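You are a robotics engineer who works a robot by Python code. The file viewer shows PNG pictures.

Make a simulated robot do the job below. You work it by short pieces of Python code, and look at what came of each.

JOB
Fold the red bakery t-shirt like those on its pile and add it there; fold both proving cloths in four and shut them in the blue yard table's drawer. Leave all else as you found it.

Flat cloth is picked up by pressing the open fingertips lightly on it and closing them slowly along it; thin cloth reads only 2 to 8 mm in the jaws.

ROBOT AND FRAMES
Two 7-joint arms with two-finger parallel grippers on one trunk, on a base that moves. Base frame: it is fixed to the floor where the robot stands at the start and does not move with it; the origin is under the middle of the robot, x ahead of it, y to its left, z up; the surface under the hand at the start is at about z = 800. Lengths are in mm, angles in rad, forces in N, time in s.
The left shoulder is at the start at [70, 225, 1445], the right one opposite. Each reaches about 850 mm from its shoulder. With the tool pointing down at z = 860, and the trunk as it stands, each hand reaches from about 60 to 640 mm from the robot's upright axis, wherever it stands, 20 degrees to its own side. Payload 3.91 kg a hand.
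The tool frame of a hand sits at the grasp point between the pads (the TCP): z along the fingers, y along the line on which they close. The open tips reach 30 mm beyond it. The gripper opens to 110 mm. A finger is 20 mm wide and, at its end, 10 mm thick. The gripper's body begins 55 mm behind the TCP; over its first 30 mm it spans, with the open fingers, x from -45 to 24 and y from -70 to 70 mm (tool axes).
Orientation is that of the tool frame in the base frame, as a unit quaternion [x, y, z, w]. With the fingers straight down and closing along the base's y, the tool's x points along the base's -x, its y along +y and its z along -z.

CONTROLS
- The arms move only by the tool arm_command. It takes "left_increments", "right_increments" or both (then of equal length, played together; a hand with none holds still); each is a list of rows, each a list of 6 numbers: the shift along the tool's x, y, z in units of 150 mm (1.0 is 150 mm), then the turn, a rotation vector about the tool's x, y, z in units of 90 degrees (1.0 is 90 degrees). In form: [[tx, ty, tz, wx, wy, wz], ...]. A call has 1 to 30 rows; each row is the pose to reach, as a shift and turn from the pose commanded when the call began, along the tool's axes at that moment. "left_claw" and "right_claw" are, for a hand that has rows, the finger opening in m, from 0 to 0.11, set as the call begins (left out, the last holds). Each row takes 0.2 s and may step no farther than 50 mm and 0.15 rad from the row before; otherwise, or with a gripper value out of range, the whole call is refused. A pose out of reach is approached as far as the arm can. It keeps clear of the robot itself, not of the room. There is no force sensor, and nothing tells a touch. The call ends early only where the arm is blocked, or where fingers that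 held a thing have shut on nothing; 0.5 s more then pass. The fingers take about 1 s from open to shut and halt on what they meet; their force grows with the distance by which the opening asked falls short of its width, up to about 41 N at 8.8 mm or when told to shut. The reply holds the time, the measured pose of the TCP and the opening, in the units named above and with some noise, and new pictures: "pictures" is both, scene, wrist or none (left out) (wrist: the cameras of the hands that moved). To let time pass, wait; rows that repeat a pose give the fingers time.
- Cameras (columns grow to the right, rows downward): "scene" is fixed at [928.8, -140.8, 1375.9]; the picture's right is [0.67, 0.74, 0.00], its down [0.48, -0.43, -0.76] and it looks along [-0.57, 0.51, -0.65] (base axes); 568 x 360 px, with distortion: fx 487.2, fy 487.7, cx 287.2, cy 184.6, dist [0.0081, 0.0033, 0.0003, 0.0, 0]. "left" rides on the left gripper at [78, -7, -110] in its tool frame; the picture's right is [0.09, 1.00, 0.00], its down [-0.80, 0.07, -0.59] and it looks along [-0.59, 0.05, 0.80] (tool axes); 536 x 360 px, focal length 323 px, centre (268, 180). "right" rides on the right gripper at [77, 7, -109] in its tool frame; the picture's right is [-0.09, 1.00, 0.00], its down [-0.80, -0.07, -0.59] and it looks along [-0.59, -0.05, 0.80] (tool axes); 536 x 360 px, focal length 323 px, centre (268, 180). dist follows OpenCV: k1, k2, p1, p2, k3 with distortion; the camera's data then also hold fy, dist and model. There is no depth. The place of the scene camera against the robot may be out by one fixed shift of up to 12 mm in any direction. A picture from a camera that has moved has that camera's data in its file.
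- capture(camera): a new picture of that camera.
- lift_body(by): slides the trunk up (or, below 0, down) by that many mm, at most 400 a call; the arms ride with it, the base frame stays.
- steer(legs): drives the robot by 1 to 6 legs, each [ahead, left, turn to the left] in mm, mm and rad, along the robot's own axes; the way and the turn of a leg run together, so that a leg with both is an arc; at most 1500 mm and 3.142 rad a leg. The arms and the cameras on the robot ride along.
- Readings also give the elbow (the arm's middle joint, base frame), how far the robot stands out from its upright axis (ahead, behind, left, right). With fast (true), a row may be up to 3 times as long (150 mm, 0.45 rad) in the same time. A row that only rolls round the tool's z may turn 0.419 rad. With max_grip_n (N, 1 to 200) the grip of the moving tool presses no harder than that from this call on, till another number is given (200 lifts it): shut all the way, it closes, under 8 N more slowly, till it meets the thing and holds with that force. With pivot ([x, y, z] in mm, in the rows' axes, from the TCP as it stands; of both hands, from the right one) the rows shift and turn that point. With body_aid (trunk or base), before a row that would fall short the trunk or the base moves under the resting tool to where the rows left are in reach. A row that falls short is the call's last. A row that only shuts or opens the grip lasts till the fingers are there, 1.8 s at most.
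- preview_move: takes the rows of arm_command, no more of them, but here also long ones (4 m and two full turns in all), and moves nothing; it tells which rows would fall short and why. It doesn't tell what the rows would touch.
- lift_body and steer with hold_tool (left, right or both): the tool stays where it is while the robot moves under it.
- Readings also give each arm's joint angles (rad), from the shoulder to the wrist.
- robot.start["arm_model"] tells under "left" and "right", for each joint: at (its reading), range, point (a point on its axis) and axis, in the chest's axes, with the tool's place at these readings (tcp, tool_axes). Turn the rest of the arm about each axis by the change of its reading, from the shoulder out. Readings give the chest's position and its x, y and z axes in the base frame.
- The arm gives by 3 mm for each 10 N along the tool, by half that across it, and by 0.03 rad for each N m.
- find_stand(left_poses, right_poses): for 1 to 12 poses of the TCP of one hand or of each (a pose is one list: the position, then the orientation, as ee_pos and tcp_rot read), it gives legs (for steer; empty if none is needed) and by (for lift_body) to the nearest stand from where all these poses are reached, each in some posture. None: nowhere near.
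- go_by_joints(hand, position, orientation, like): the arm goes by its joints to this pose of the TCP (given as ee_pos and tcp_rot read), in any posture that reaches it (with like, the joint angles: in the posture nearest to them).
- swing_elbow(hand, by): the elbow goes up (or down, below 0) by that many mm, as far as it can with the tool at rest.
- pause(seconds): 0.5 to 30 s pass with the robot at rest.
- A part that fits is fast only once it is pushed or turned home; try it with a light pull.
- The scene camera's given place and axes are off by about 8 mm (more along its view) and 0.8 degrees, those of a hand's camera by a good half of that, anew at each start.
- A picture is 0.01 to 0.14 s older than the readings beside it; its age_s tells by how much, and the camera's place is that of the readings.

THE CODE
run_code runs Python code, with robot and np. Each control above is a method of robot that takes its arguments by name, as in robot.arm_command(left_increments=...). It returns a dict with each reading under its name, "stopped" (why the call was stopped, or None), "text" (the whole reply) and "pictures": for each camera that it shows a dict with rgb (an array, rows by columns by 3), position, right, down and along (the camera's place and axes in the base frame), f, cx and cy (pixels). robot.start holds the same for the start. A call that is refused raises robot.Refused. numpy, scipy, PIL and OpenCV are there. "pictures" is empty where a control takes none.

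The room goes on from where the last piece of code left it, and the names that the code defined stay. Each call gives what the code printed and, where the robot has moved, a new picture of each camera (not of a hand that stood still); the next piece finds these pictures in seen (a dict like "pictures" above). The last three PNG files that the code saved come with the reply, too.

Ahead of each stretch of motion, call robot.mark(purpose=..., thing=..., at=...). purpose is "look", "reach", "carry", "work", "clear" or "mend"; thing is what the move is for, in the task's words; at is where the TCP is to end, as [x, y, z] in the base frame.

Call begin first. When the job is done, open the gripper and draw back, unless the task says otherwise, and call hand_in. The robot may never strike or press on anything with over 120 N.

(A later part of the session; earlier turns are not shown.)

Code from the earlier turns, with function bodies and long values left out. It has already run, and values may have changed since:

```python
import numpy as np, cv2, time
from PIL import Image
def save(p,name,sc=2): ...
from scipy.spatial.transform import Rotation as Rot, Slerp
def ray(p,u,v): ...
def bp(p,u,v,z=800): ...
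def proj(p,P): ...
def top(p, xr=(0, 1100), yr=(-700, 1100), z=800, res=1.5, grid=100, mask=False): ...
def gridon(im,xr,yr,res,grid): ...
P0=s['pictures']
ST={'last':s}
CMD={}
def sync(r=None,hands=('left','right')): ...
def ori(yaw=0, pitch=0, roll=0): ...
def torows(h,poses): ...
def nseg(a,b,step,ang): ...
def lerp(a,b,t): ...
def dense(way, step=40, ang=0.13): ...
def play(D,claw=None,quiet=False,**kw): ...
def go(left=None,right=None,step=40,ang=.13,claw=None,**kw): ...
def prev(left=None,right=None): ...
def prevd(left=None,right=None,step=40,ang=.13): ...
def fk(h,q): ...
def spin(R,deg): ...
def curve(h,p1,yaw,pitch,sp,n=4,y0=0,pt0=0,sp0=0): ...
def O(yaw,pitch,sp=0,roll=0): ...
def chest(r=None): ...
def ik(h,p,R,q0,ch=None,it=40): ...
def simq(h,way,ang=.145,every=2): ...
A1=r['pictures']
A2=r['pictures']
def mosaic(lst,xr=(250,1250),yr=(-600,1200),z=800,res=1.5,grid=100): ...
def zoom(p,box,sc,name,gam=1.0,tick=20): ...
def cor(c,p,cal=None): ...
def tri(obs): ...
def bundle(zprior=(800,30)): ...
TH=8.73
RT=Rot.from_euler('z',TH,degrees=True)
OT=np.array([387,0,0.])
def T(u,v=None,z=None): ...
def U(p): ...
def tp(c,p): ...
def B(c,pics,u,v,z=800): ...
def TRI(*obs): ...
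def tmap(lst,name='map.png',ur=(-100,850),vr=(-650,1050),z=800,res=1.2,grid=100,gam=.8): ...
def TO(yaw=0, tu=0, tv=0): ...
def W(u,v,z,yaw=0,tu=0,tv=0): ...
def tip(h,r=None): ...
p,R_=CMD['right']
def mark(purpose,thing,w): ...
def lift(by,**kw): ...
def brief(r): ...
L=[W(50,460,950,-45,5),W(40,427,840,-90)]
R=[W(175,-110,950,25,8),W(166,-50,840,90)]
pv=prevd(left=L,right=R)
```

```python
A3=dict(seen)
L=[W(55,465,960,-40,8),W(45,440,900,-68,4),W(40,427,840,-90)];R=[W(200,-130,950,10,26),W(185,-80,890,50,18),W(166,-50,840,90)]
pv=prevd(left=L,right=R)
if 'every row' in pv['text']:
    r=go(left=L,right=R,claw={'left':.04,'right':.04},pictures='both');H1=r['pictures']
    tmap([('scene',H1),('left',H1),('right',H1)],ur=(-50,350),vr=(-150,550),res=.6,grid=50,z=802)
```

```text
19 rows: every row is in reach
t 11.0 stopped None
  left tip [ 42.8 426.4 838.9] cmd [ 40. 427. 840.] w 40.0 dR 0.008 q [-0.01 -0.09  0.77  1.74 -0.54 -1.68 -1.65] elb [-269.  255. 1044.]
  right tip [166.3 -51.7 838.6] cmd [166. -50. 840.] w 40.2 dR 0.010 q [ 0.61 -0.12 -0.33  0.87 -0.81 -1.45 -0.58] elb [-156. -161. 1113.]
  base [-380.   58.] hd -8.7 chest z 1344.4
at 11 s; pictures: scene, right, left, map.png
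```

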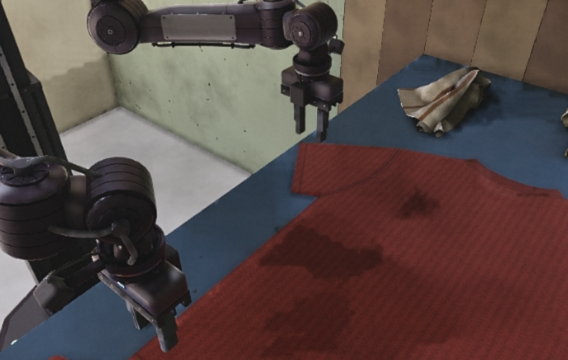

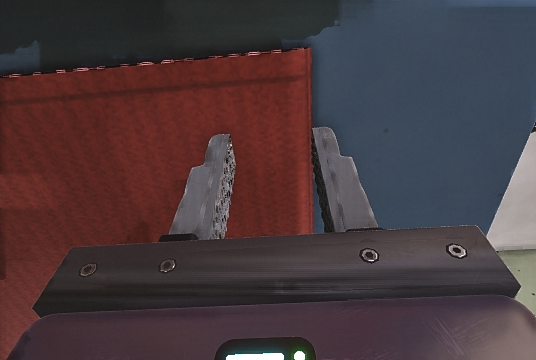

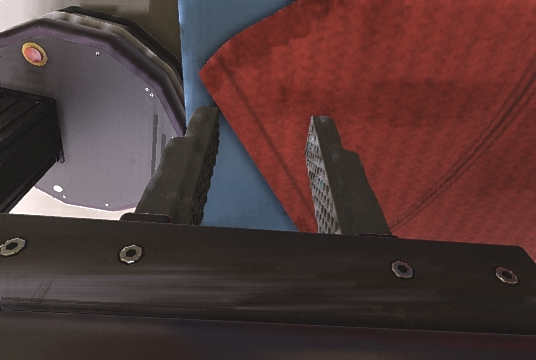

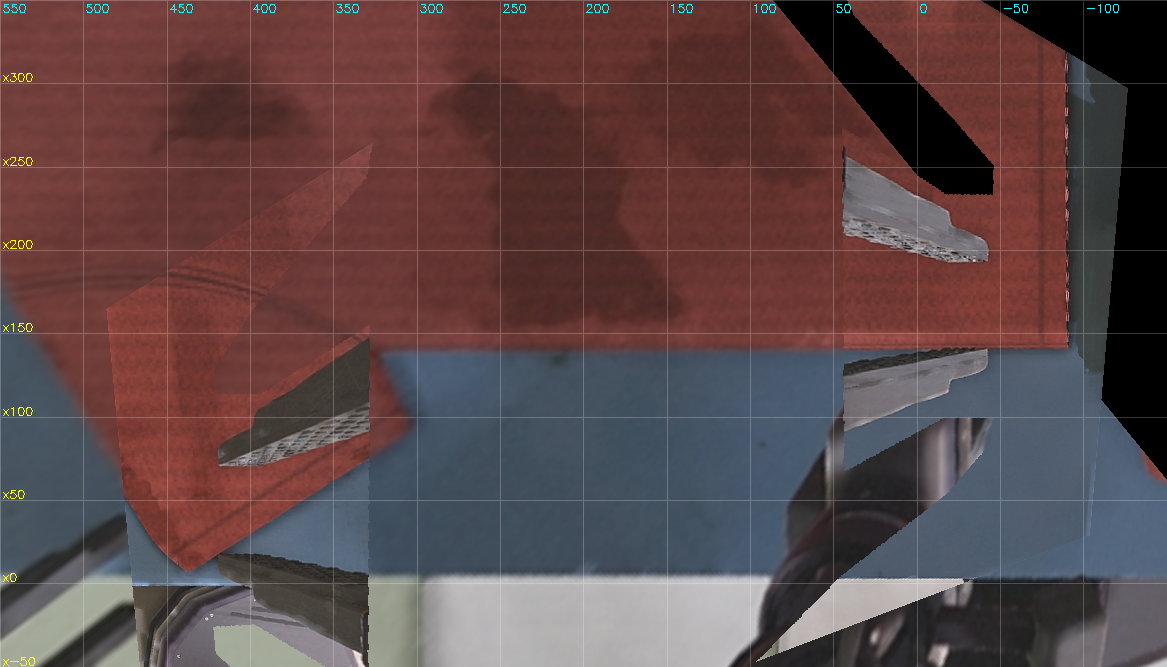

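```python
r=go(left=[W(38,434,810,-90),W(38,434,800,-90)],right=[W(166,-50,810,90),W(166,-50,800,90)],step=[20,6],pictures='both')
```

```text
t 12.1 stopped None
  left tip [ 40.3 433.4 802.3] cmd [ 38. 434. 800.] w 40.0 dR 0.009 q [-0.04 -0.04  0.74  1.62 -0.53 -1.56 -1.62] elb [-277.  272. 1044.]
  right tip [167.1 -51.6 802.1] cmd [166. -50. 800.] w 40.2 dR 0.012 q [ 0.65 -0.1  -0.44  0.73 -0.7  -1.3  -0.62] elb [-149. -165. 1120.]
  base [-380.   58.] hd -8.7 chest z 1344.7
at 12 s; pictures: scene, right, left
```

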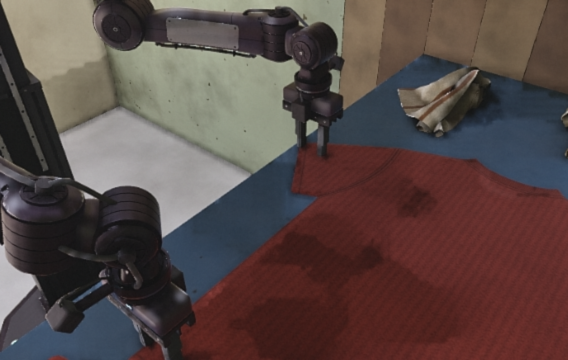

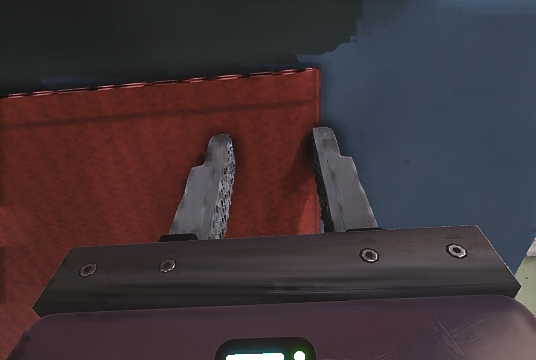

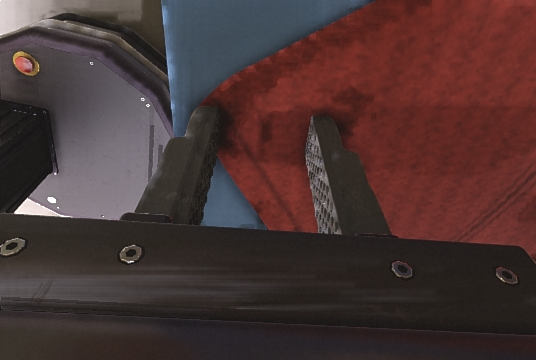

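```python
def grip(claw,n=1,**kw): return play({h:[CMD[h]]*n for h in claw},claw,**kw)
mark('work','red t-shirt, pinch near sleeve and hem',CMD['left'])
r=grip({'left':0,'right':0},max_grip_n=7.5,pictures='both')
def both(pc,name='w.png',box=(130,40,410,250),sc=2.5,gam=.75):
    ims=[cv2.resize((255*(pc[c]['rgb'][box[1]:box[3],box[0]:box[2]]/255.)**gam).astype(np.uint8),None,fx=sc,fy=sc,interpolation=cv2.INTER_CUBIC) for c in('left','right') if c in pc]
    Image.fromarray(np.hstack(ims)).save(name)
both(r['pictures'])
```

```text
t 16.0 stopped None
  left tip [ 41.2 433.4 802.3] cmd [ 38. 434. 800.] w 4.9 dR 0.011 q [-0.04 -0.04  0.74  1.62 -0.53 -1.56 -1.62] elb [-277.  272. 1044.]
  right tip [168.8 -51.2 802.3] cmd [166. -50. 800.] w 4.9 dR 0.008 q [ 0.66 -0.1  -0.44  0.72 -0.7  -1.3  -0.63] elb [-147. -165. 1121.]
  base [-380.   58.] hd -8.7 chest z 1344.4
at 16 s; pictures: scene, right, left, w.png
```

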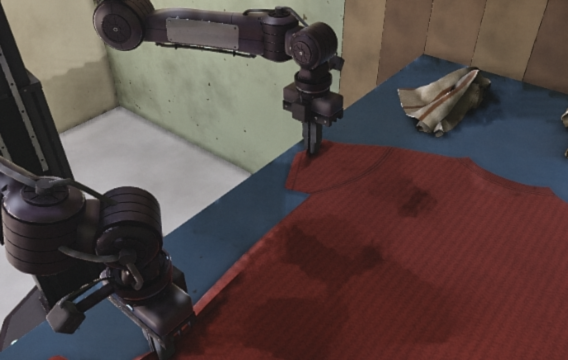

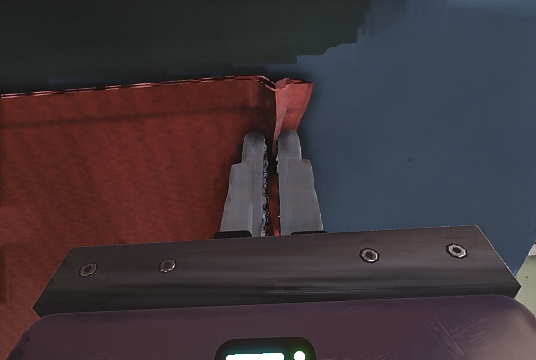

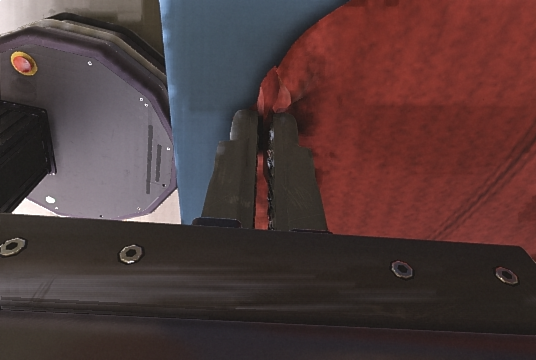

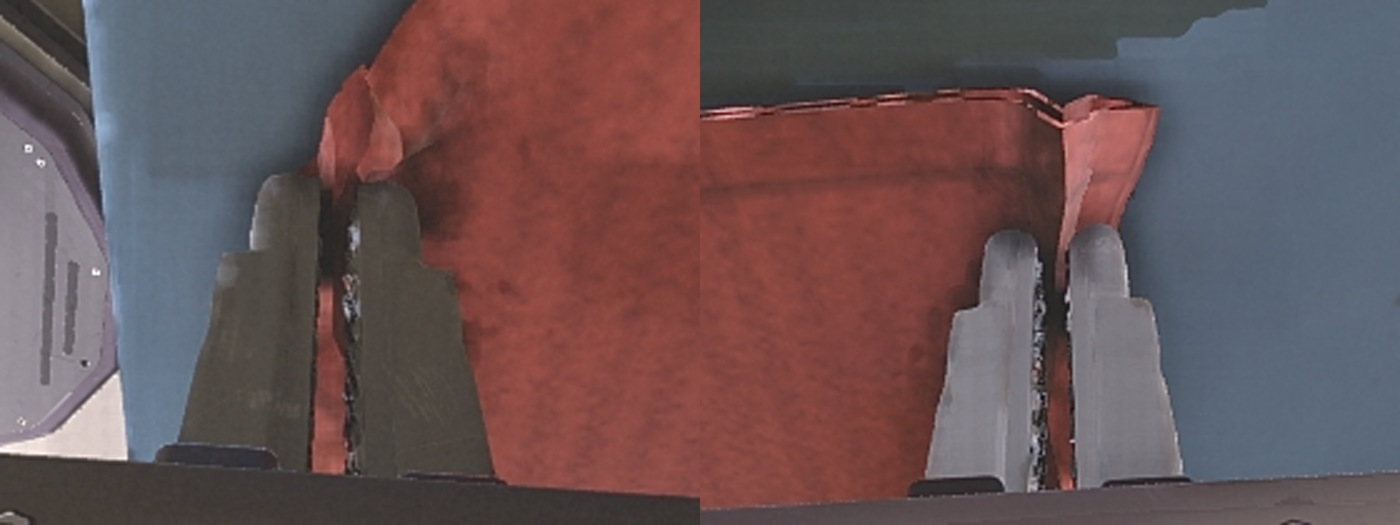

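```python
mark('work','red t-shirt, draw it into reach',W(-142,434,822,-90))
r=go(left=[W(32,434,815,-90),W(-20,434,822,-90)],right=[W(160,-50,815,90),W(108,-50,822,90)],step=[10,20],max_grip_n=200,pictures='both')
```

```text
t 18.2 stopped None
  left tip [-18.3 432.8 821.2] cmd [-20. 434. 822.] w 3.5 dR 0.010 q [-0.12 -0.2   0.88  1.83 -0.61 -1.62 -1.7 ] elb [-307.  230. 1048.]
  right tip [108.6 -51.3 820.5] cmd [108. -50. 822.] w 3.5 dR 0.009 q [ 0.4  -0.08 -0.33  1.13 -0.9  -1.51 -0.49] elb [-210. -165. 1077.]
  base [-380.   58.] hd -8.7 chest z 1344.3
at 18 s; pictures: scene, right, left
```

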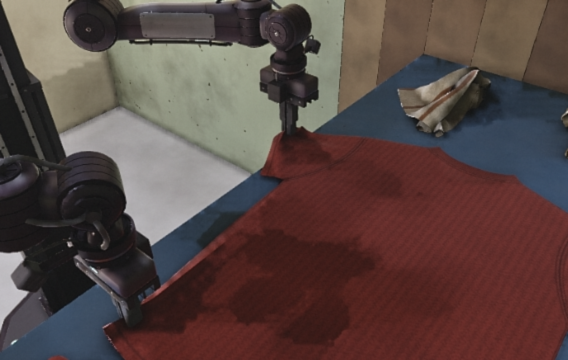

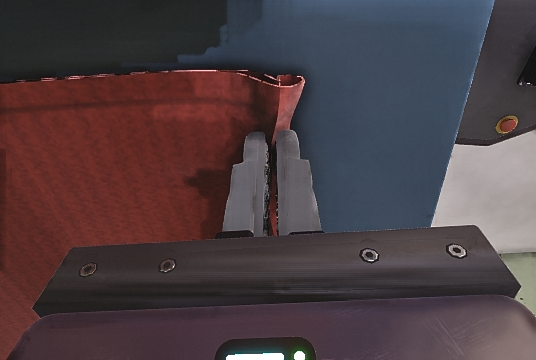

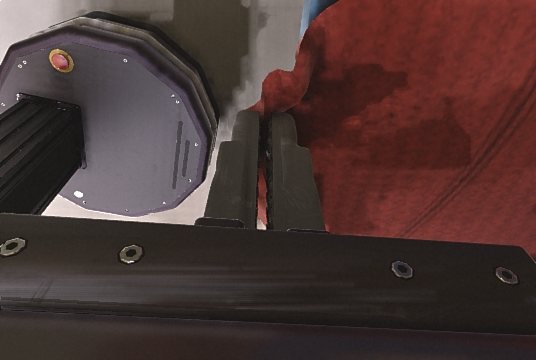

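```python
L=[W(-145,434,825,-90)];R=[W(-17,-50,825,90)]
pv=prevd(left=L+[W(0,434,970,-90),W(100,434,960,-90),W(240,434,815,-90)],right=R+[W(30,-50,860,90),W(70,-50,860,90),W(115,-50,815,90)])
if 'every row' in pv['text']:
    r=go(left=L,right=R,step=22,pictures='both');H=r['pictures']
    tmap([('scene',H)],ur=(-200,600),vr=(-200,800),res=.8,grid=50,z=803)
```

```text
19 rows: left hand would fall short: row 3, 4, 5, 10, 11 (row 3: the arm would meet the robot's body; short by 31.0 mm and 0.0 rad; another posture of the arm reaches the last pose; with body_aid the robot looks for a place from which the rows are in reach)
at 18 s; pictures: scene
```

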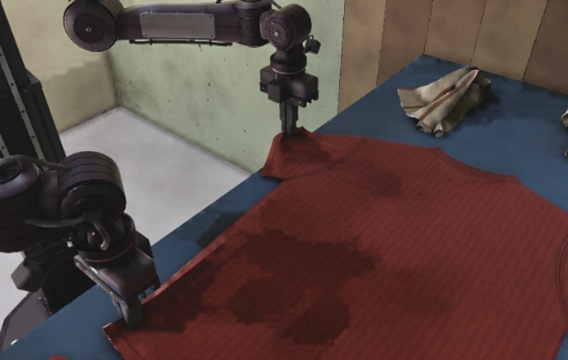

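```python
def jac(h,q):
    a,B_,_=fk(h,q);J=[]
    for i in range(7):
        a2,B2,_=fk(h,q+1e-4*np.eye(7)[i]);J.append(np.r_[(a2-a)/300,Rot.from_matrix(B2@B_.T).as_rotvec()]/1e-4)
    return np.array(J).T
def circle(h,n=14,st=.2):
    c,C=chest()
    for sg in(1,-1):
        q=np.array(ST['last'][h+'_joint angles']);d=None
        for k in range(n):
            nv=np.linalg.svd(jac(h,q))[2][-1]
            nv*=np.sign(nv[1])*sg if d is None else np.sign(nv@d);d=nv
            q2,e=ik(h,*CMD[h],q+st*nv)
            if np.abs(q2-q).max()<.02:break
            q=q2;print(sg,np.round(q,2),np.round(U(c+C@fk(h,q)[2][3])))
circle('left')
```

```text
1 [-0.09 -0.18  0.91  1.81 -0.76 -1.63 -1.58] [-300.  234. 1047.]
1 [-0.06 -0.18  0.95  1.79 -0.92 -1.63 -1.47] [-292.  235. 1046.]
1 [-0.03 -0.17  0.99  1.77 -1.07 -1.65 -1.35] [-282.  236. 1046.]
1 [ 0.01 -0.16  1.03  1.74 -1.22 -1.66 -1.24] [-272.  238. 1046.]
1 [ 0.05 -0.15  1.08  1.71 -1.37 -1.69 -1.13] [-259.  238. 1046.]
1 [ 0.08 -0.15  1.11  1.69 -1.47 -1.71 -1.07] [-250.  237. 1047.]
-1 [-0.14 -0.18  0.83  1.84 -0.45 -1.61 -1.81] [-313.  235. 1048.]
-1 [-0.16 -0.18  0.78  1.85 -0.29 -1.61 -1.92] [-318.  236. 1048.]
-1 [-0.18 -0.17  0.74  1.85 -0.14 -1.61 -2.04] [-322.  239. 1049.]
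-1 [-0.19 -0.16  0.7   1.85  0.02 -1.61 -2.15] [-325.  242. 1049.]
-1 [-0.2  -0.15  0.65  1.85  0.18 -1.61 -2.26] [-326.  246. 1049.]
-1 [-0.2  -0.13  0.61  1.85  0.34 -1.61 -2.38] [-326.  250. 1048.]
-1 [-0.2  -0.11  0.57  1.84  0.49 -1.61 -2.49] [-325.  256. 1048.]
-1 [-0.2  -0.08  0.53  1.82  0.65 -1.62 -2.61] [-323.  262. 1047.]
-1 [-0.19 -0.06  0.5   1.8   0.81 -1.63 -2.72] [-319.  269. 1047.]
-1 [-0.18 -0.03  0.46  1.78  0.96 -1.64 -2.84] [-315.  276. 1046.]
-1 [-0.17  0.    0.43  1.76  1.11 -1.65 -2.95] [-309.  284. 1046.]
-1 [-0.16  0.02  0.41  1.75  1.18 -1.66 -3.  ] [-307.  288. 1046.]
at 18 s; pictures: none, as the robot has not moved
```

```python
for tu,tv in((-10,0),(-10,10),(0,15),(-15,10)):
    print(tu,tv,end=' ')
    prevd(left=[W(-80,434,825,-90,tu*.8,tv*.8),W(-145,434,825,-90,tu,tv),W(0,434,970,-90,tu*.5,tv),W(100,434,960,-90,tu*.5,tv),W(240,434,815,-90)],right=[W(48,-50,825,90),W(-17,-50,825,90),W(30,-50,860,90),W(70,-50,860,90),W(115,-50,815,90)])
```

```text
-10 0 18 rows: left hand would fall short: row 9, 10, 11, 12, 13 (row 9: joint 6 at its end (1 is at the shoulder); short by 19.0 mm and 0.0 rad; another posture of the arm reaches the last pose; with body_aid the robot looks for a place from which the rows are in reach)
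-10 10 18 rows: left hand would fall short: row 10, 11, 12, 13 (row 10: joint 6 at its end (1 is at the shoulder); short by 19.0 mm and 0.0 rad; another posture of the arm reaches the last pose; with body_aid the robot looks for a place from which the rows are in reach)
0 15 19 rows: every row is in reach
-15 10 18 rows: left hand would fall short: row 9, 10, 11, 12, 13 (row 9: joint 6 at its end (1 is at the shoulder); short by 9.0 mm and 0.0 rad; another posture of the arm reaches the last pose; with body_aid the robot looks for a place from which the rows are in reach)
at 18 s; pictures: scene
```

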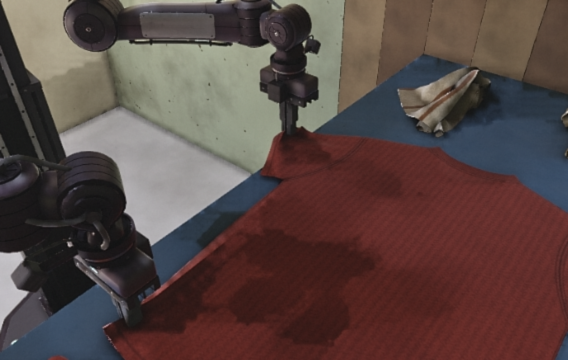

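```python
r=go(left=[W(-80,434,825,-90,0,12),W(-145,434,825,-90,0,15)],right=[W(48,-50,825,90),W(-17,-50,825,90)],step=22,pictures='both');H=r['pictures']
tmap([('scene',H)],ur=(-200,600),vr=(-200,800),res=.8,grid=50,z=803)
```

```text
t 20.4 stopped None
  left tip [-143.9  431.8  823.8] cmd [-145.  434.  825.] w 3.5 dR 0.010 q [-0.84  0.04  0.47  2.15 -0.44 -1.3  -1.27] elb [-485.  323. 1132.]
  right tip [-17.3 -50.8 824.1] cmd [-17. -50. 825.] w 3.5 dR 0.007 q [-0.03 -0.06 -0.27  1.63 -1.04 -1.66 -0.41] elb [-333. -152. 1045.]
  base [-380.   58.] hd -8.7 chest z 1344.4
at 20 s; pictures: scene, right, left, map.png
```

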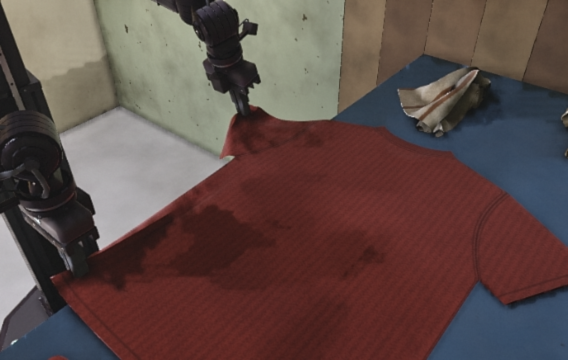

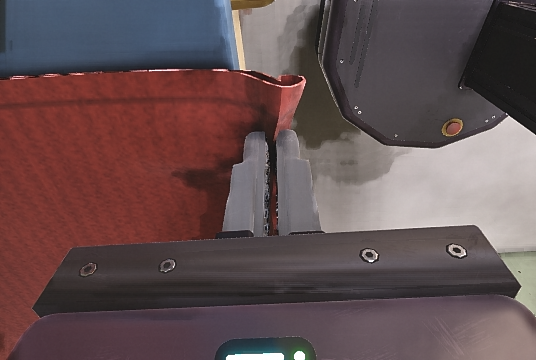

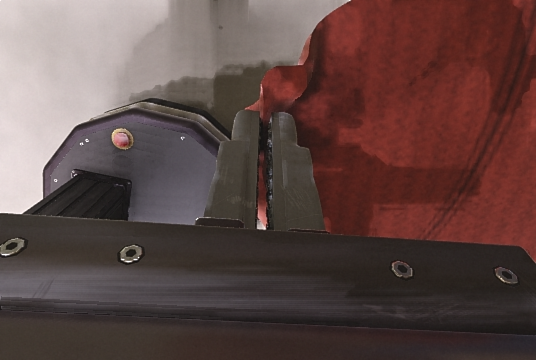

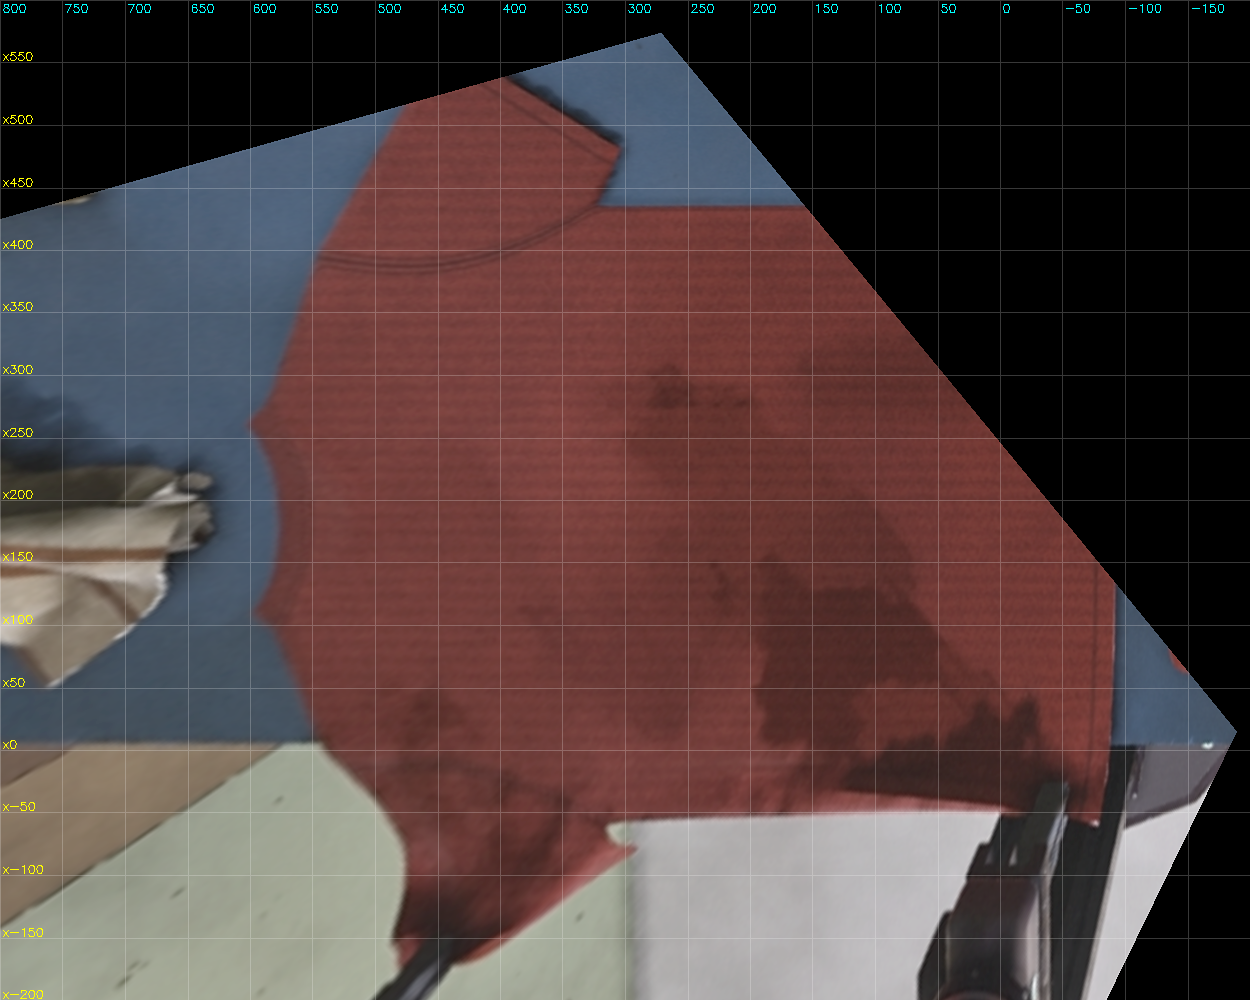

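```python
mark('work','red t-shirt, fold near side in',W(236,434,812,-90))
L=[W(-95,434,900,-90,0,15),W(-15,434,955,-90,0,15),W(46,434,975,-90,0,15),W(112,434,950,-90,0,12),W(182,434,890,-90,0,6),W(226,434,838,-90)]
R=[W(0,-50,845,90),W(22,-50,860,90),W(46,-50,864,90),W(70,-50,858,90),W(92,-50,843,90),W(106,-50,825,90)]
pv=prevd(left=L,right=R,step=28)
if 'every row' in pv['text']:
    r=go(left=L,right=R,step=28,pictures='both');H=r['pictures']
    tmap([('scene',H)],ur=(-100,600),vr=(-200,800),res=.8,grid=50,z=806)
```

```text
21 rows: every row is in reach
t 25.5 stopped None
  left tip [228.6 433.6 837.5] cmd [226. 434. 838.] w 3.5 dR 0.006 q [ 0.48  0.27  0.44  0.97 -0.38 -1.51 -1.55] elb [-119.  335. 1099.]
  right tip [105.8 -51.6 823.6] cmd [106. -50. 825.] w 3.5 dR 0.007 q [ 0.33 -0.09 -0.32  1.22 -0.69 -1.56 -0.7 ] elb [-229. -158. 1069.]
  base [-380.   58.] hd -8.7 chest z 1344.6
at 26 s; pictures: scene, right, left, map.png
```

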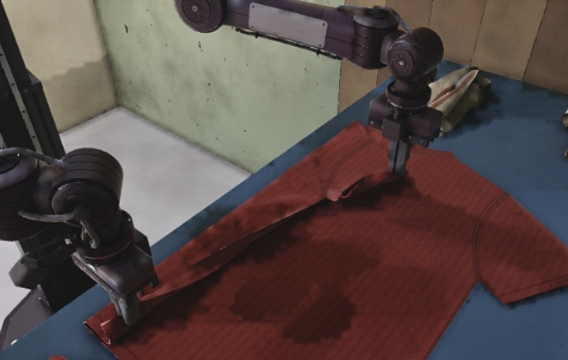

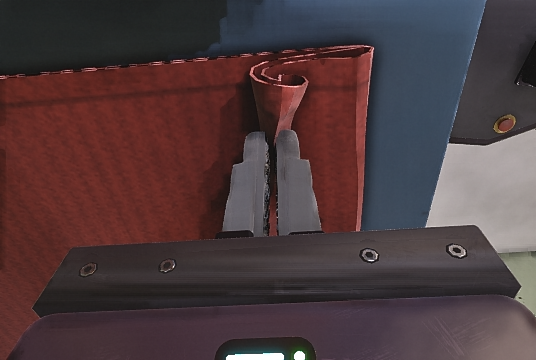

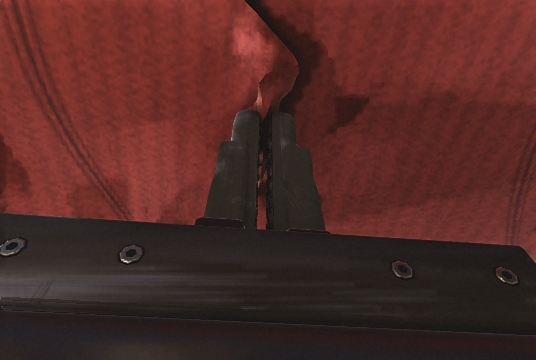

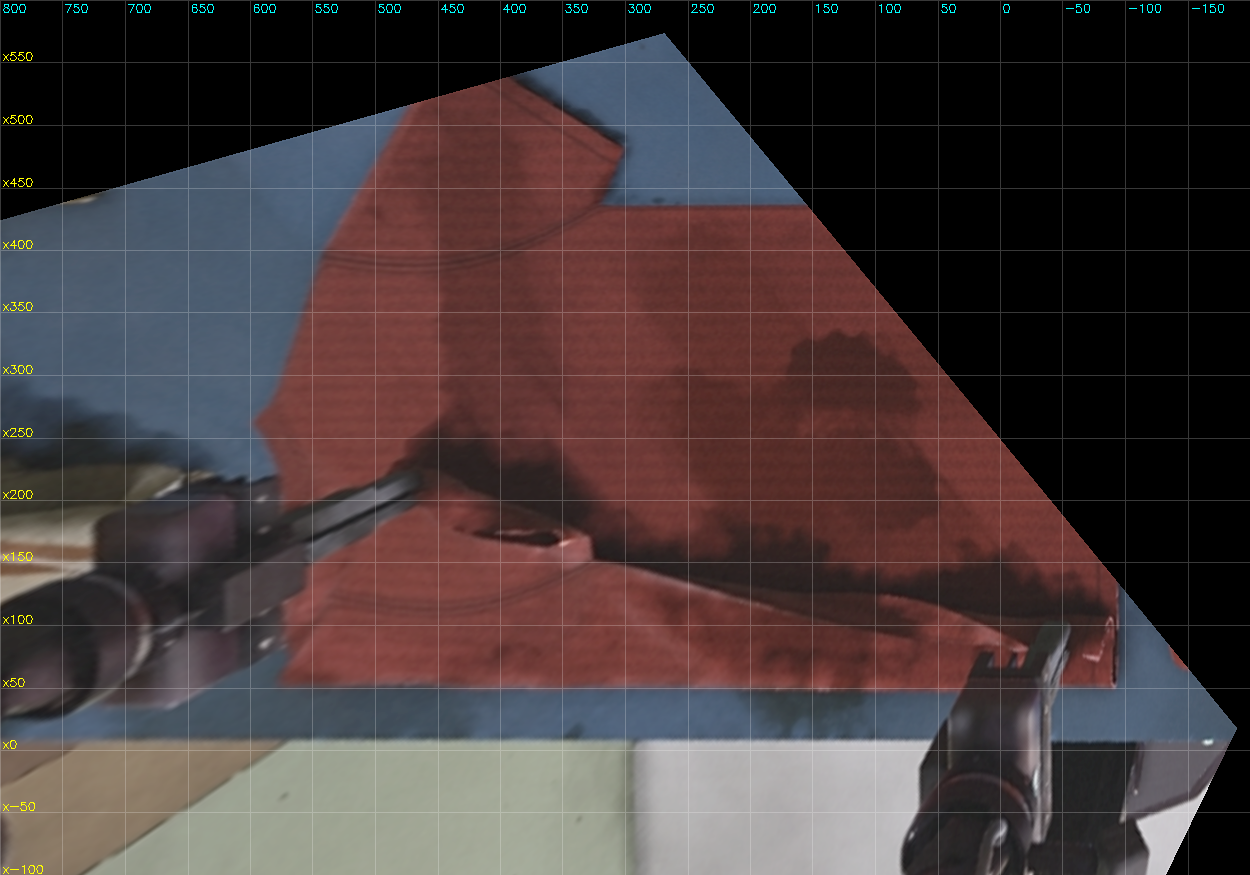

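```python
r=go(left=[W(231,434,816,-90,-6)],right=[W(109,-50,816,90,-15)],step=15)
r=grip({'left':.045,'right':.045},pictures='both');both(r['pictures'])
```

```text
t 27.9 stopped None
  left tip [233.6 434.2 815.9] cmd [231. 434. 816.] w 3.5 dR 0.008 q [ 0.63  0.34  0.33  0.67 -0.32 -1.46 -1.57] elb [ -83.  347. 1129.]
  right tip [109.3 -51.7 815. ] cmd [109. -50. 816.] w 3.5 dR 0.009 q [ 0.55 -0.21 -0.17  0.82 -0.64 -1.67 -0.81] elb [-169. -136. 1106.]
  base [-380.   58.] hd -8.7 chest z 1344.6
t 29.7 stopped None
  left tip [232.4 433.8 816.9] cmd [231. 434. 816.] w 45.1 dR 0.009 q [ 0.63  0.33  0.34  0.68 -0.32 -1.47 -1.56] elb [ -85.  346. 1128.]
  right tip [109.1 -51.7 814.8] cmd [109. -50. 816.] w 44.8 dR 0.006 q [ 0.56 -0.21 -0.17  0.81 -0.64 -1.67 -0.81] elb [-168. -136. 1107.]
  base [-380.   58.] hd -8.7 chest z 1344.6
at 30 s; pictures: scene, right, left, w.png
```

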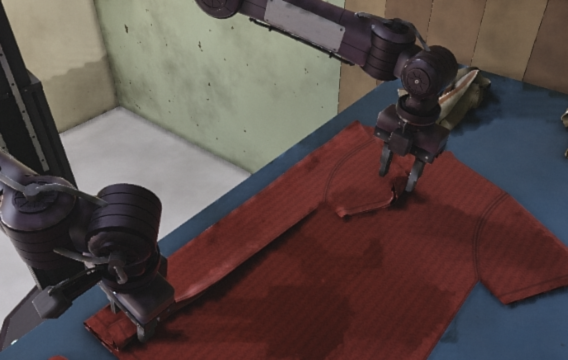

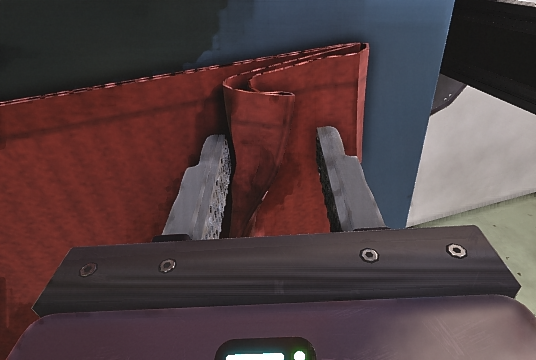

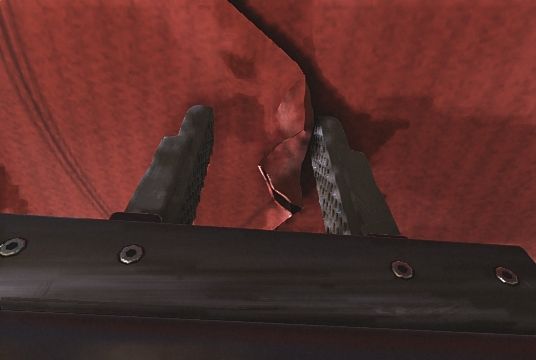

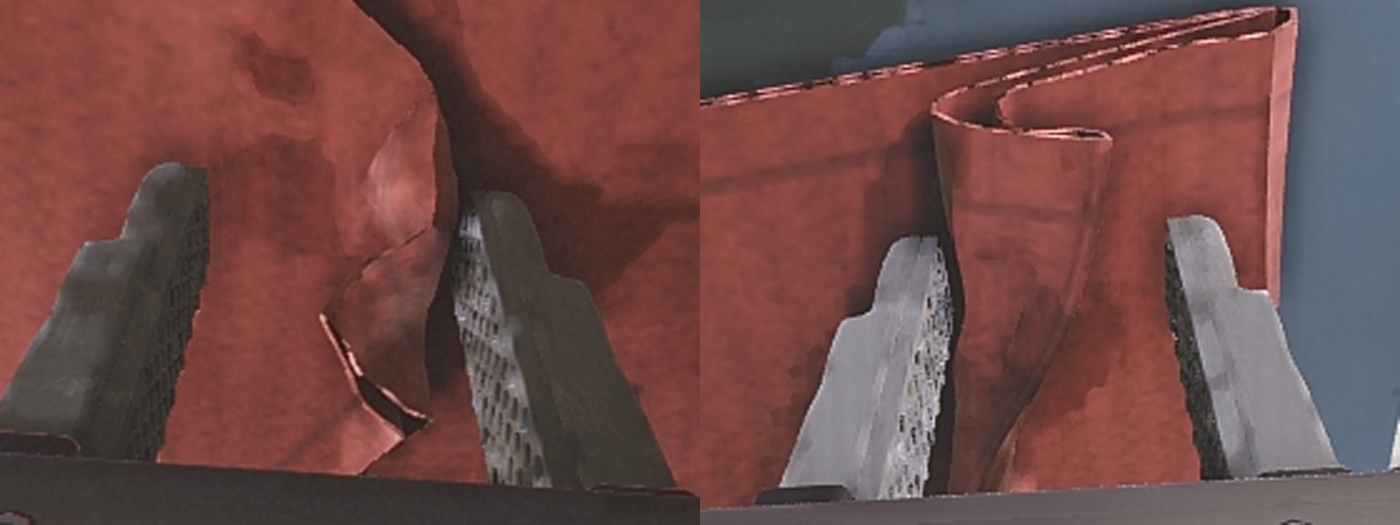

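```python
mark('clear','red t-shirt',W(300,434,870,-90,18))
L=[W(282,434,819,-90,10),W(300,434,870,-80,18)];R=[W(165,-50,816,90,0),W(200,-50,870,80,8)]
pv=prevd(left=L,right=R,step=20)
if 'every row' in pv['text']:
    r=go(left=L,right=R,step=20,pictures='both');H=r['pictures']
    tmap([('scene',H)],ur=(-100,600),vr=(-200,800),res=.8,grid=50,z=804)
```

```text
7 rows: every row is in reach
t 31.9 stopped None
  left tip [301.2 433.9 870.9] cmd [300. 434. 870.] w 45.1 dR 0.008 q [ 0.5   0.25  0.46  1.02 -0.32 -1.26 -1.44] elb [-114.  328. 1100.]
  right tip [200.  -51.3 869.2] cmd [200. -50. 870.] w 44.8 dR 0.002 q [ 0.55 -0.11 -0.35  1.04 -0.52 -1.45 -0.66] elb [-171. -160. 1102.]
  base [-380.   58.] hd -8.7 chest z 1344.6
at 32 s; pictures: scene, right, left, map.png
```

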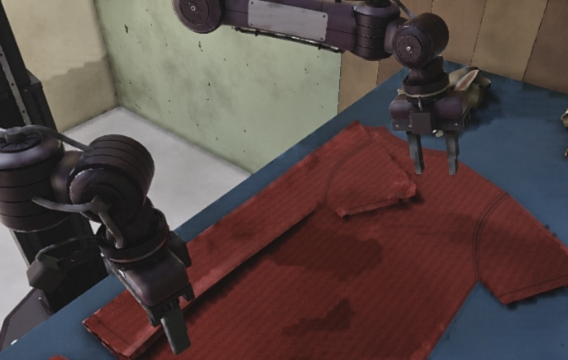

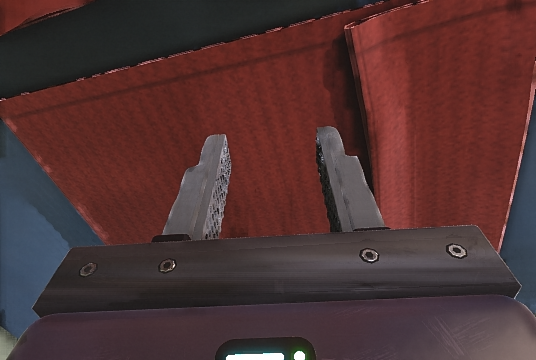

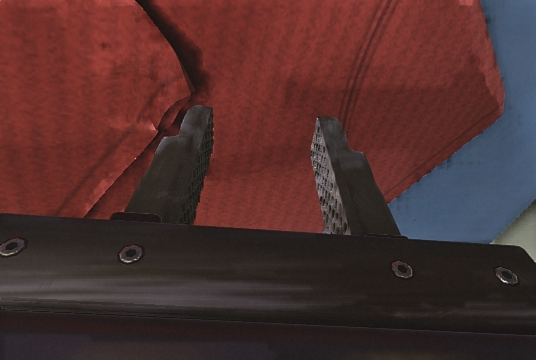

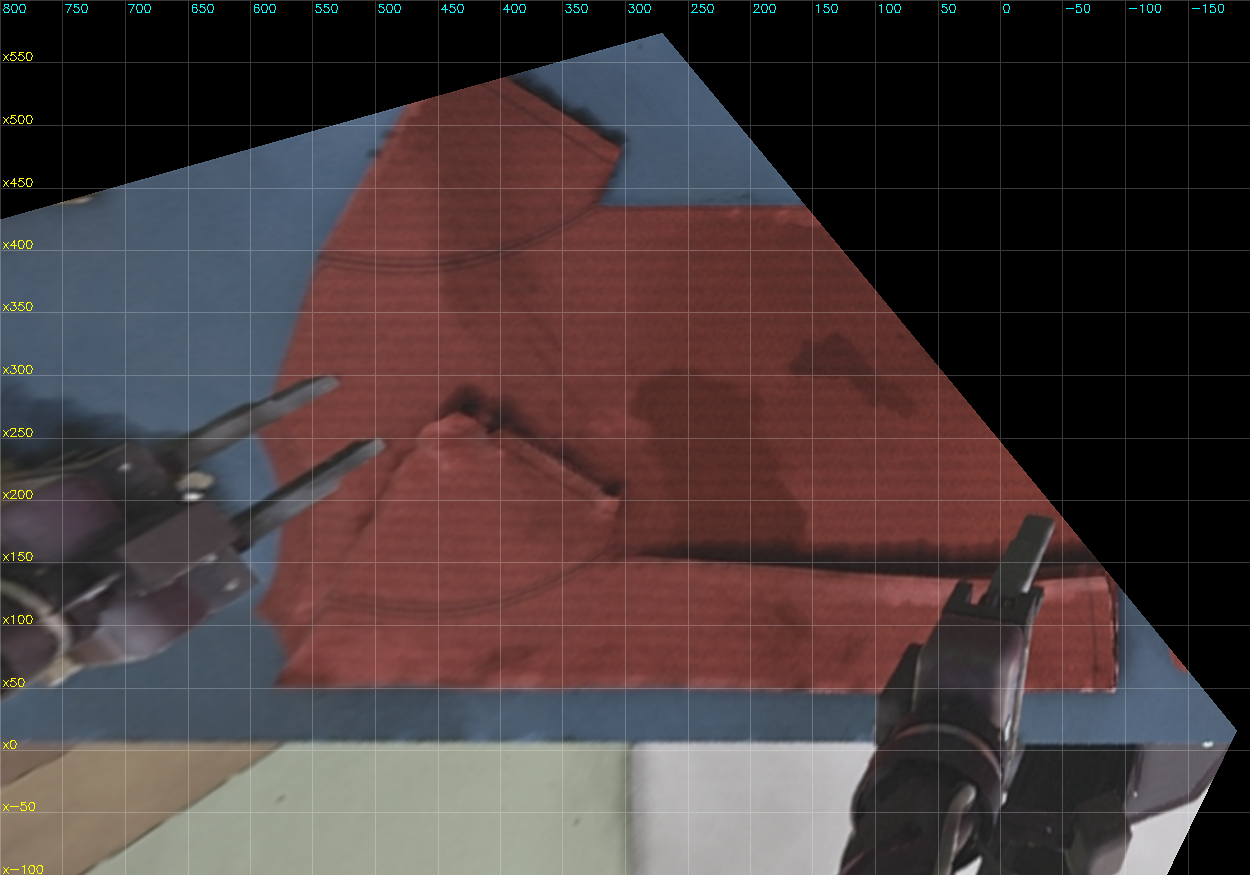

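```python
H2=H
def axdist(c,pc,u,v,ax=(-380.3,57.6)):
    p=tp(c,pc[c]);d=ray(p,u,v);o=p['position'];n=np.array([-d[1],d[0]])/np.hypot(d[0],d[1]);t=(np.array(ax)-o[:2])@d[:2]/(d[:2]@d[:2])
    return np.round(n,2),round((o[:2]-ax)@n),round(o[2]+t*d[2])
for uv in[(106,272),(52,312),(42,95),(30,72),(14,5),(4,218)]:print(uv,axdist('scene',A2,*uv))
for uv in[(55,97),(62,162),(0,89),(10,209),(184,135)]:print(uv,axdist('left',H1,*uv))
print(B('left',H,504,111,803),B('right',H,0,100,803),B('right',H,105,243,803))
print(TRI(('right',P0,172,87),('right',H1,536,60)))
zoom(A3['scene'],(0,0,200,360),2.6,'a.png',.45)
zoom(H1['left'],(0,0,240,230),4,'b.png',.6)
def pose(w):return [float(a) for a in np.r_[w[0],w[1].as_quat()]]
print(robot.find_stand(left_poses=[pose(W(538,434,800,-90)),pose(W(135,434,815,-90))],right_poses=[pose(W(408,-50,800,90)),pose(W(260,-50,815,90))])['text'])
```

```text
(106, 272) (array([-0.35, -0.93]), -62, 414)
(52, 312) (array([-0.2 , -0.98]), 86, 363)
(42, 95) (array([-0.36, -0.93]), -63, 919)
(30, 72) (array([-0.35, -0.94]), -57, 967)
(14, 5) (array([-0.36, -0.93]), -70, 1086)
(4, 218) (array([-0.2 , -0.98]), 85, 682)
(55, 97) (array([ 0.6, -0.8]), -103, 222)
(62, 162) (array([ 0.73, -0.68]), 3, 370)
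(0, 89) (array([ 0.5 , -0.87]), -172, 346)
(10, 209) (array([ 0.72, -0.7 ]), -8, 535)
(184, 135) (array([ 0.93, -0.37]), 223, 69)
[566.3 436.7 803. ] [423.  -92.4 803. ] [433.   76.5 803. ]
(array([-11. , -65.9, 769.6]), np.float64(7.3))
legs: [[375.0, 75.0, 0.0]]
by: -100.0
at 32 s; pictures: scene, a.png, b.png
```

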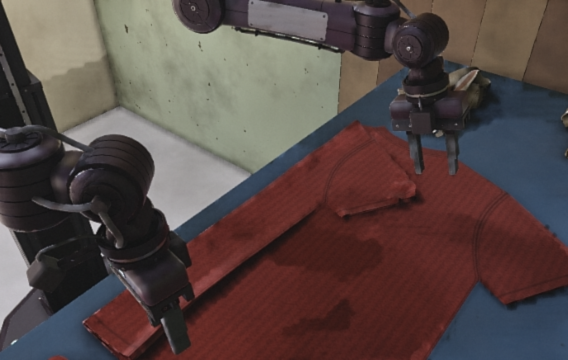

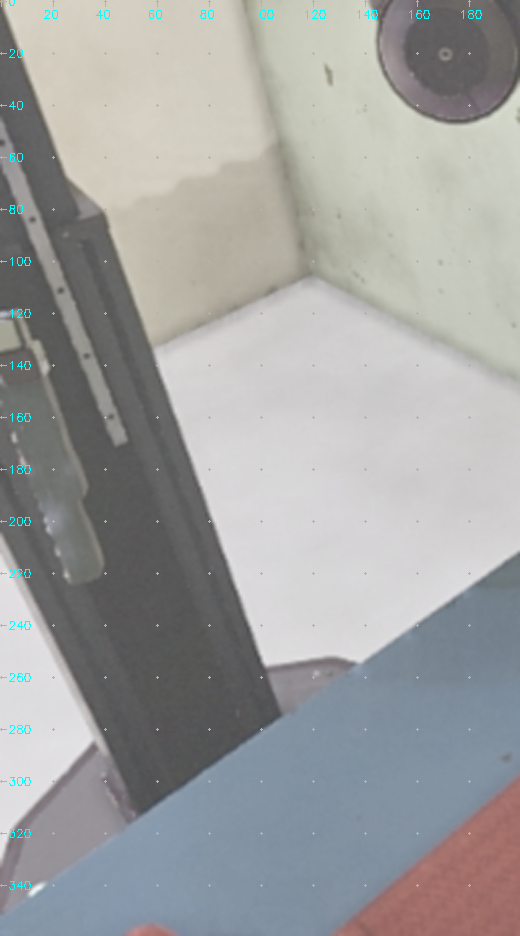

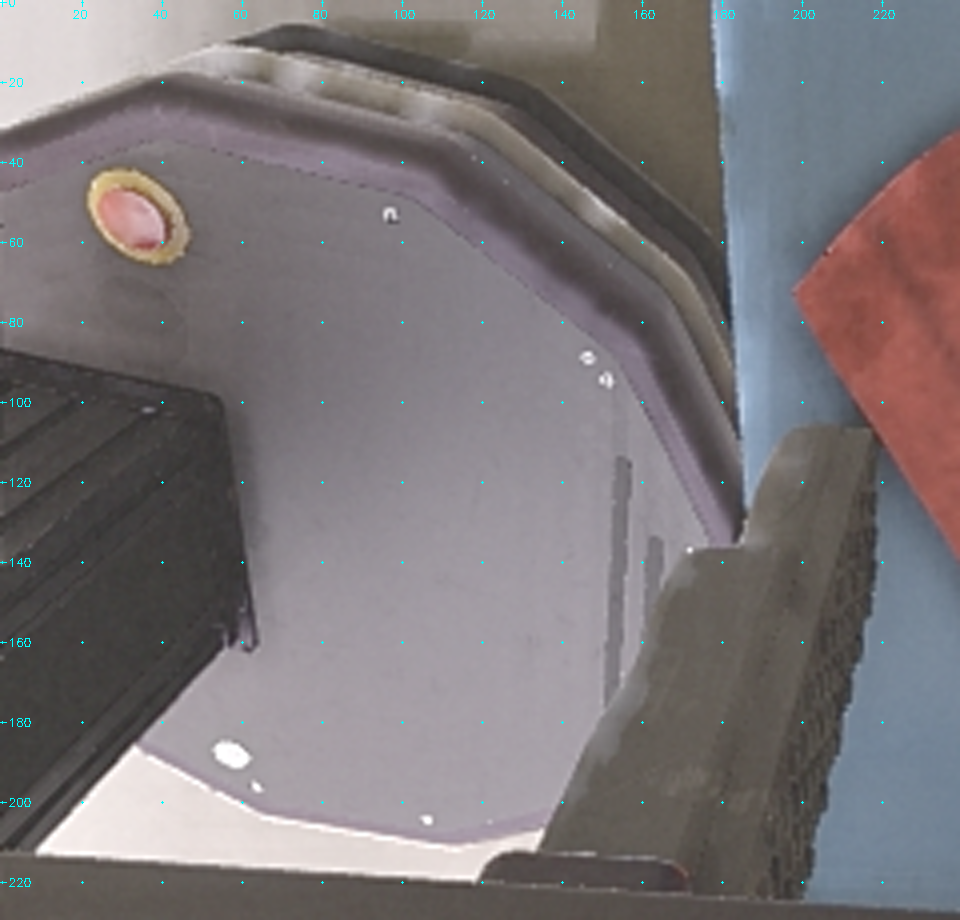

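```python
def basepose():
    b=ST['last']['robot x, y, heading'];return U([b[0],b[1],0])[:2],np.degrees(b[2])-TH
def leg(p0,h0,p1,h1):
    d=np.array(p1,float)-p0;a=np.radians(h0);t=np.radians(h1-h0)
    d=np.array([[np.cos(a),np.sin(a)],[-np.sin(a),np.cos(a)]])@d
    if abs(t)>1e-3:
        V=np.array([[np.sin(t),-(1-np.cos(t))],[1-np.cos(t),np.sin(t)]])/t;d=np.linalg.solve(V,d)
    return [float(d[0]),float(d[1]),float(t)]
def drive(*stands,**kw):
    p,h=basepose();legs=[]
    for u,v,hd in stands:
        hd=h if hd is None else hd
        legs.append(leg(p,h,(u,v),hd));p=np.array([u,v],float);h=hd
    r=robot.steer(legs=legs,**kw);ST['last']=r;sync(r)
    if r['stopped']:print(r['text'])
    brief(r);return r
def gop(left=None,right=None,step=40,ang=.13,**kw):
    pv=prevd(left,right,step,ang)
    if 'every row' not in pv['text']: raise Exception('not in reach')
    r=go(left,right,step,ang,**kw)
    if r.get('bad'): raise Exception('stopped')
    return r
mark('reach','red t-shirt, far sleeve and hem',W(538,435,800,-90))
drive((-100,195,None))
r=gop(left=[W(536,435,835,-90)],right=[W(409,-52,835,90)],claw={'left':.038,'right':.036},pictures='both');H=r['pictures']
tmap([('scene',H),('left',H),('right',H)],ur=(250,650),vr=(-150,550),res=.6,grid=50,z=803)
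```

```text
t 34.8 stopped None
  left tip [582.4 570.9 871.1] cmd [582.4 570.9 871.1] w 45.1 dR 0.000 q [ 0.5   0.25  0.46  1.02 -0.32 -1.26 -1.44] elb [ 168.  465. 1100.]
  right tip [481.1  85.8 869.2] cmd [481.1  85.8 869.2] w 44.8 dR 0.000 q [ 0.55 -0.11 -0.35  1.05 -0.52 -1.45 -0.66] elb [ 110.  -23. 1102.]
  base [-102.  192.] hd -8.5 chest z 1344.6
4 rows: every row is in reach
t 36.8 stopped None
  left tip [536.8 435.5 834.7] cmd [536. 435. 835.] w 38.1 dR 0.006 q [ 0.54  0.14  0.19  0.96 -0.3  -1.5  -1.35] elb [ 176.  427. 1100.]
  right tip [409.1 -52.4 835. ] cmd [409. -52. 835.] w 35.9 dR 0.003 q [ 0.39 -0.    0.    1.19 -0.83 -1.58 -0.89] elb [  64.  -56. 1075.]
  base [-102.  192.] hd -8.5 chest z 1344.6
at 37 s; pictures: scene, right, left, map.png
```

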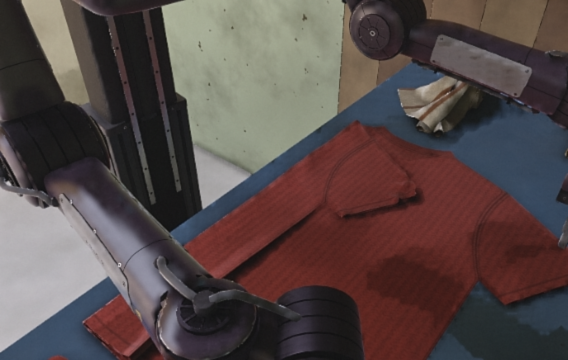

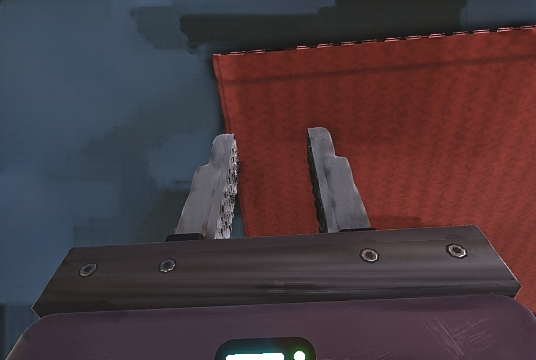

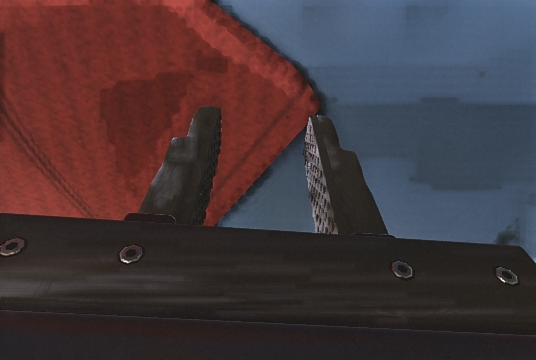

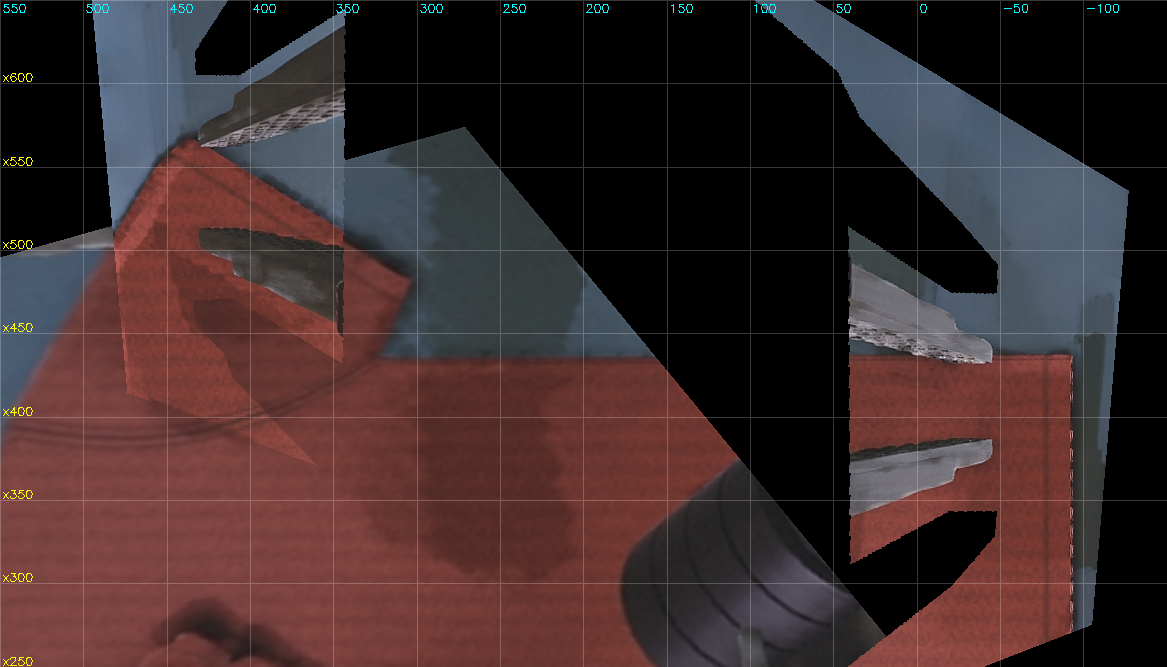

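```python
r=gop(left=[W(537,436,810,-90),W(537,436,800,-90)],right=[W(413,-54,810,90),W(413,-54,800,90)],step=[20,6])
mark('work','red t-shirt, pinch far sleeve and hem',CMD['left'])
r=grip({'left':0,'right':0},max_grip_n=7.5,pictures='both');H=r['pictures'];both(H)
tmap([('scene',H)],ur=(-100,600),vr=(-200,800),res=.8,grid=50,z=804)
```

```text
4 rows: every row is in reach
t 38.0 stopped None
  left tip [538.2 436.3 802.4] cmd [537. 436. 800.] w 38.1 dR 0.006 q [ 0.57  0.16  0.15  0.8  -0.28 -1.38 -1.36] elb [ 185.  431. 1108.]
  right tip [412.5 -54.8 802.4] cmd [413. -54. 800.] w 35.9 dR 0.005 q [ 0.42  0.05 -0.09  1.07 -0.77 -1.44 -0.9 ] elb [  70.  -73. 1079.]
  base [-102.  192.] hd -8.5 chest z 1344.8
t 42.1 stopped None
  left tip [538.5 436.3 802.4] cmd [537. 436. 800.] w 4.6 dR 0.007 q [ 0.58  0.16  0.14  0.79 -0.28 -1.38 -1.36] elb [ 187.  432. 1109.]
  right tip [413.1 -55.4 802.3] cmd [413. -54. 800.] w 4.9 dR 0.005 q [ 0.42  0.06 -0.1   1.06 -0.76 -1.44 -0.89] elb [  71.  -74. 1080.]
  base [-102.  192.] hd -8.5 chest z 1344.7
at 42 s; pictures: scene, right, left, w.png, map.png
```

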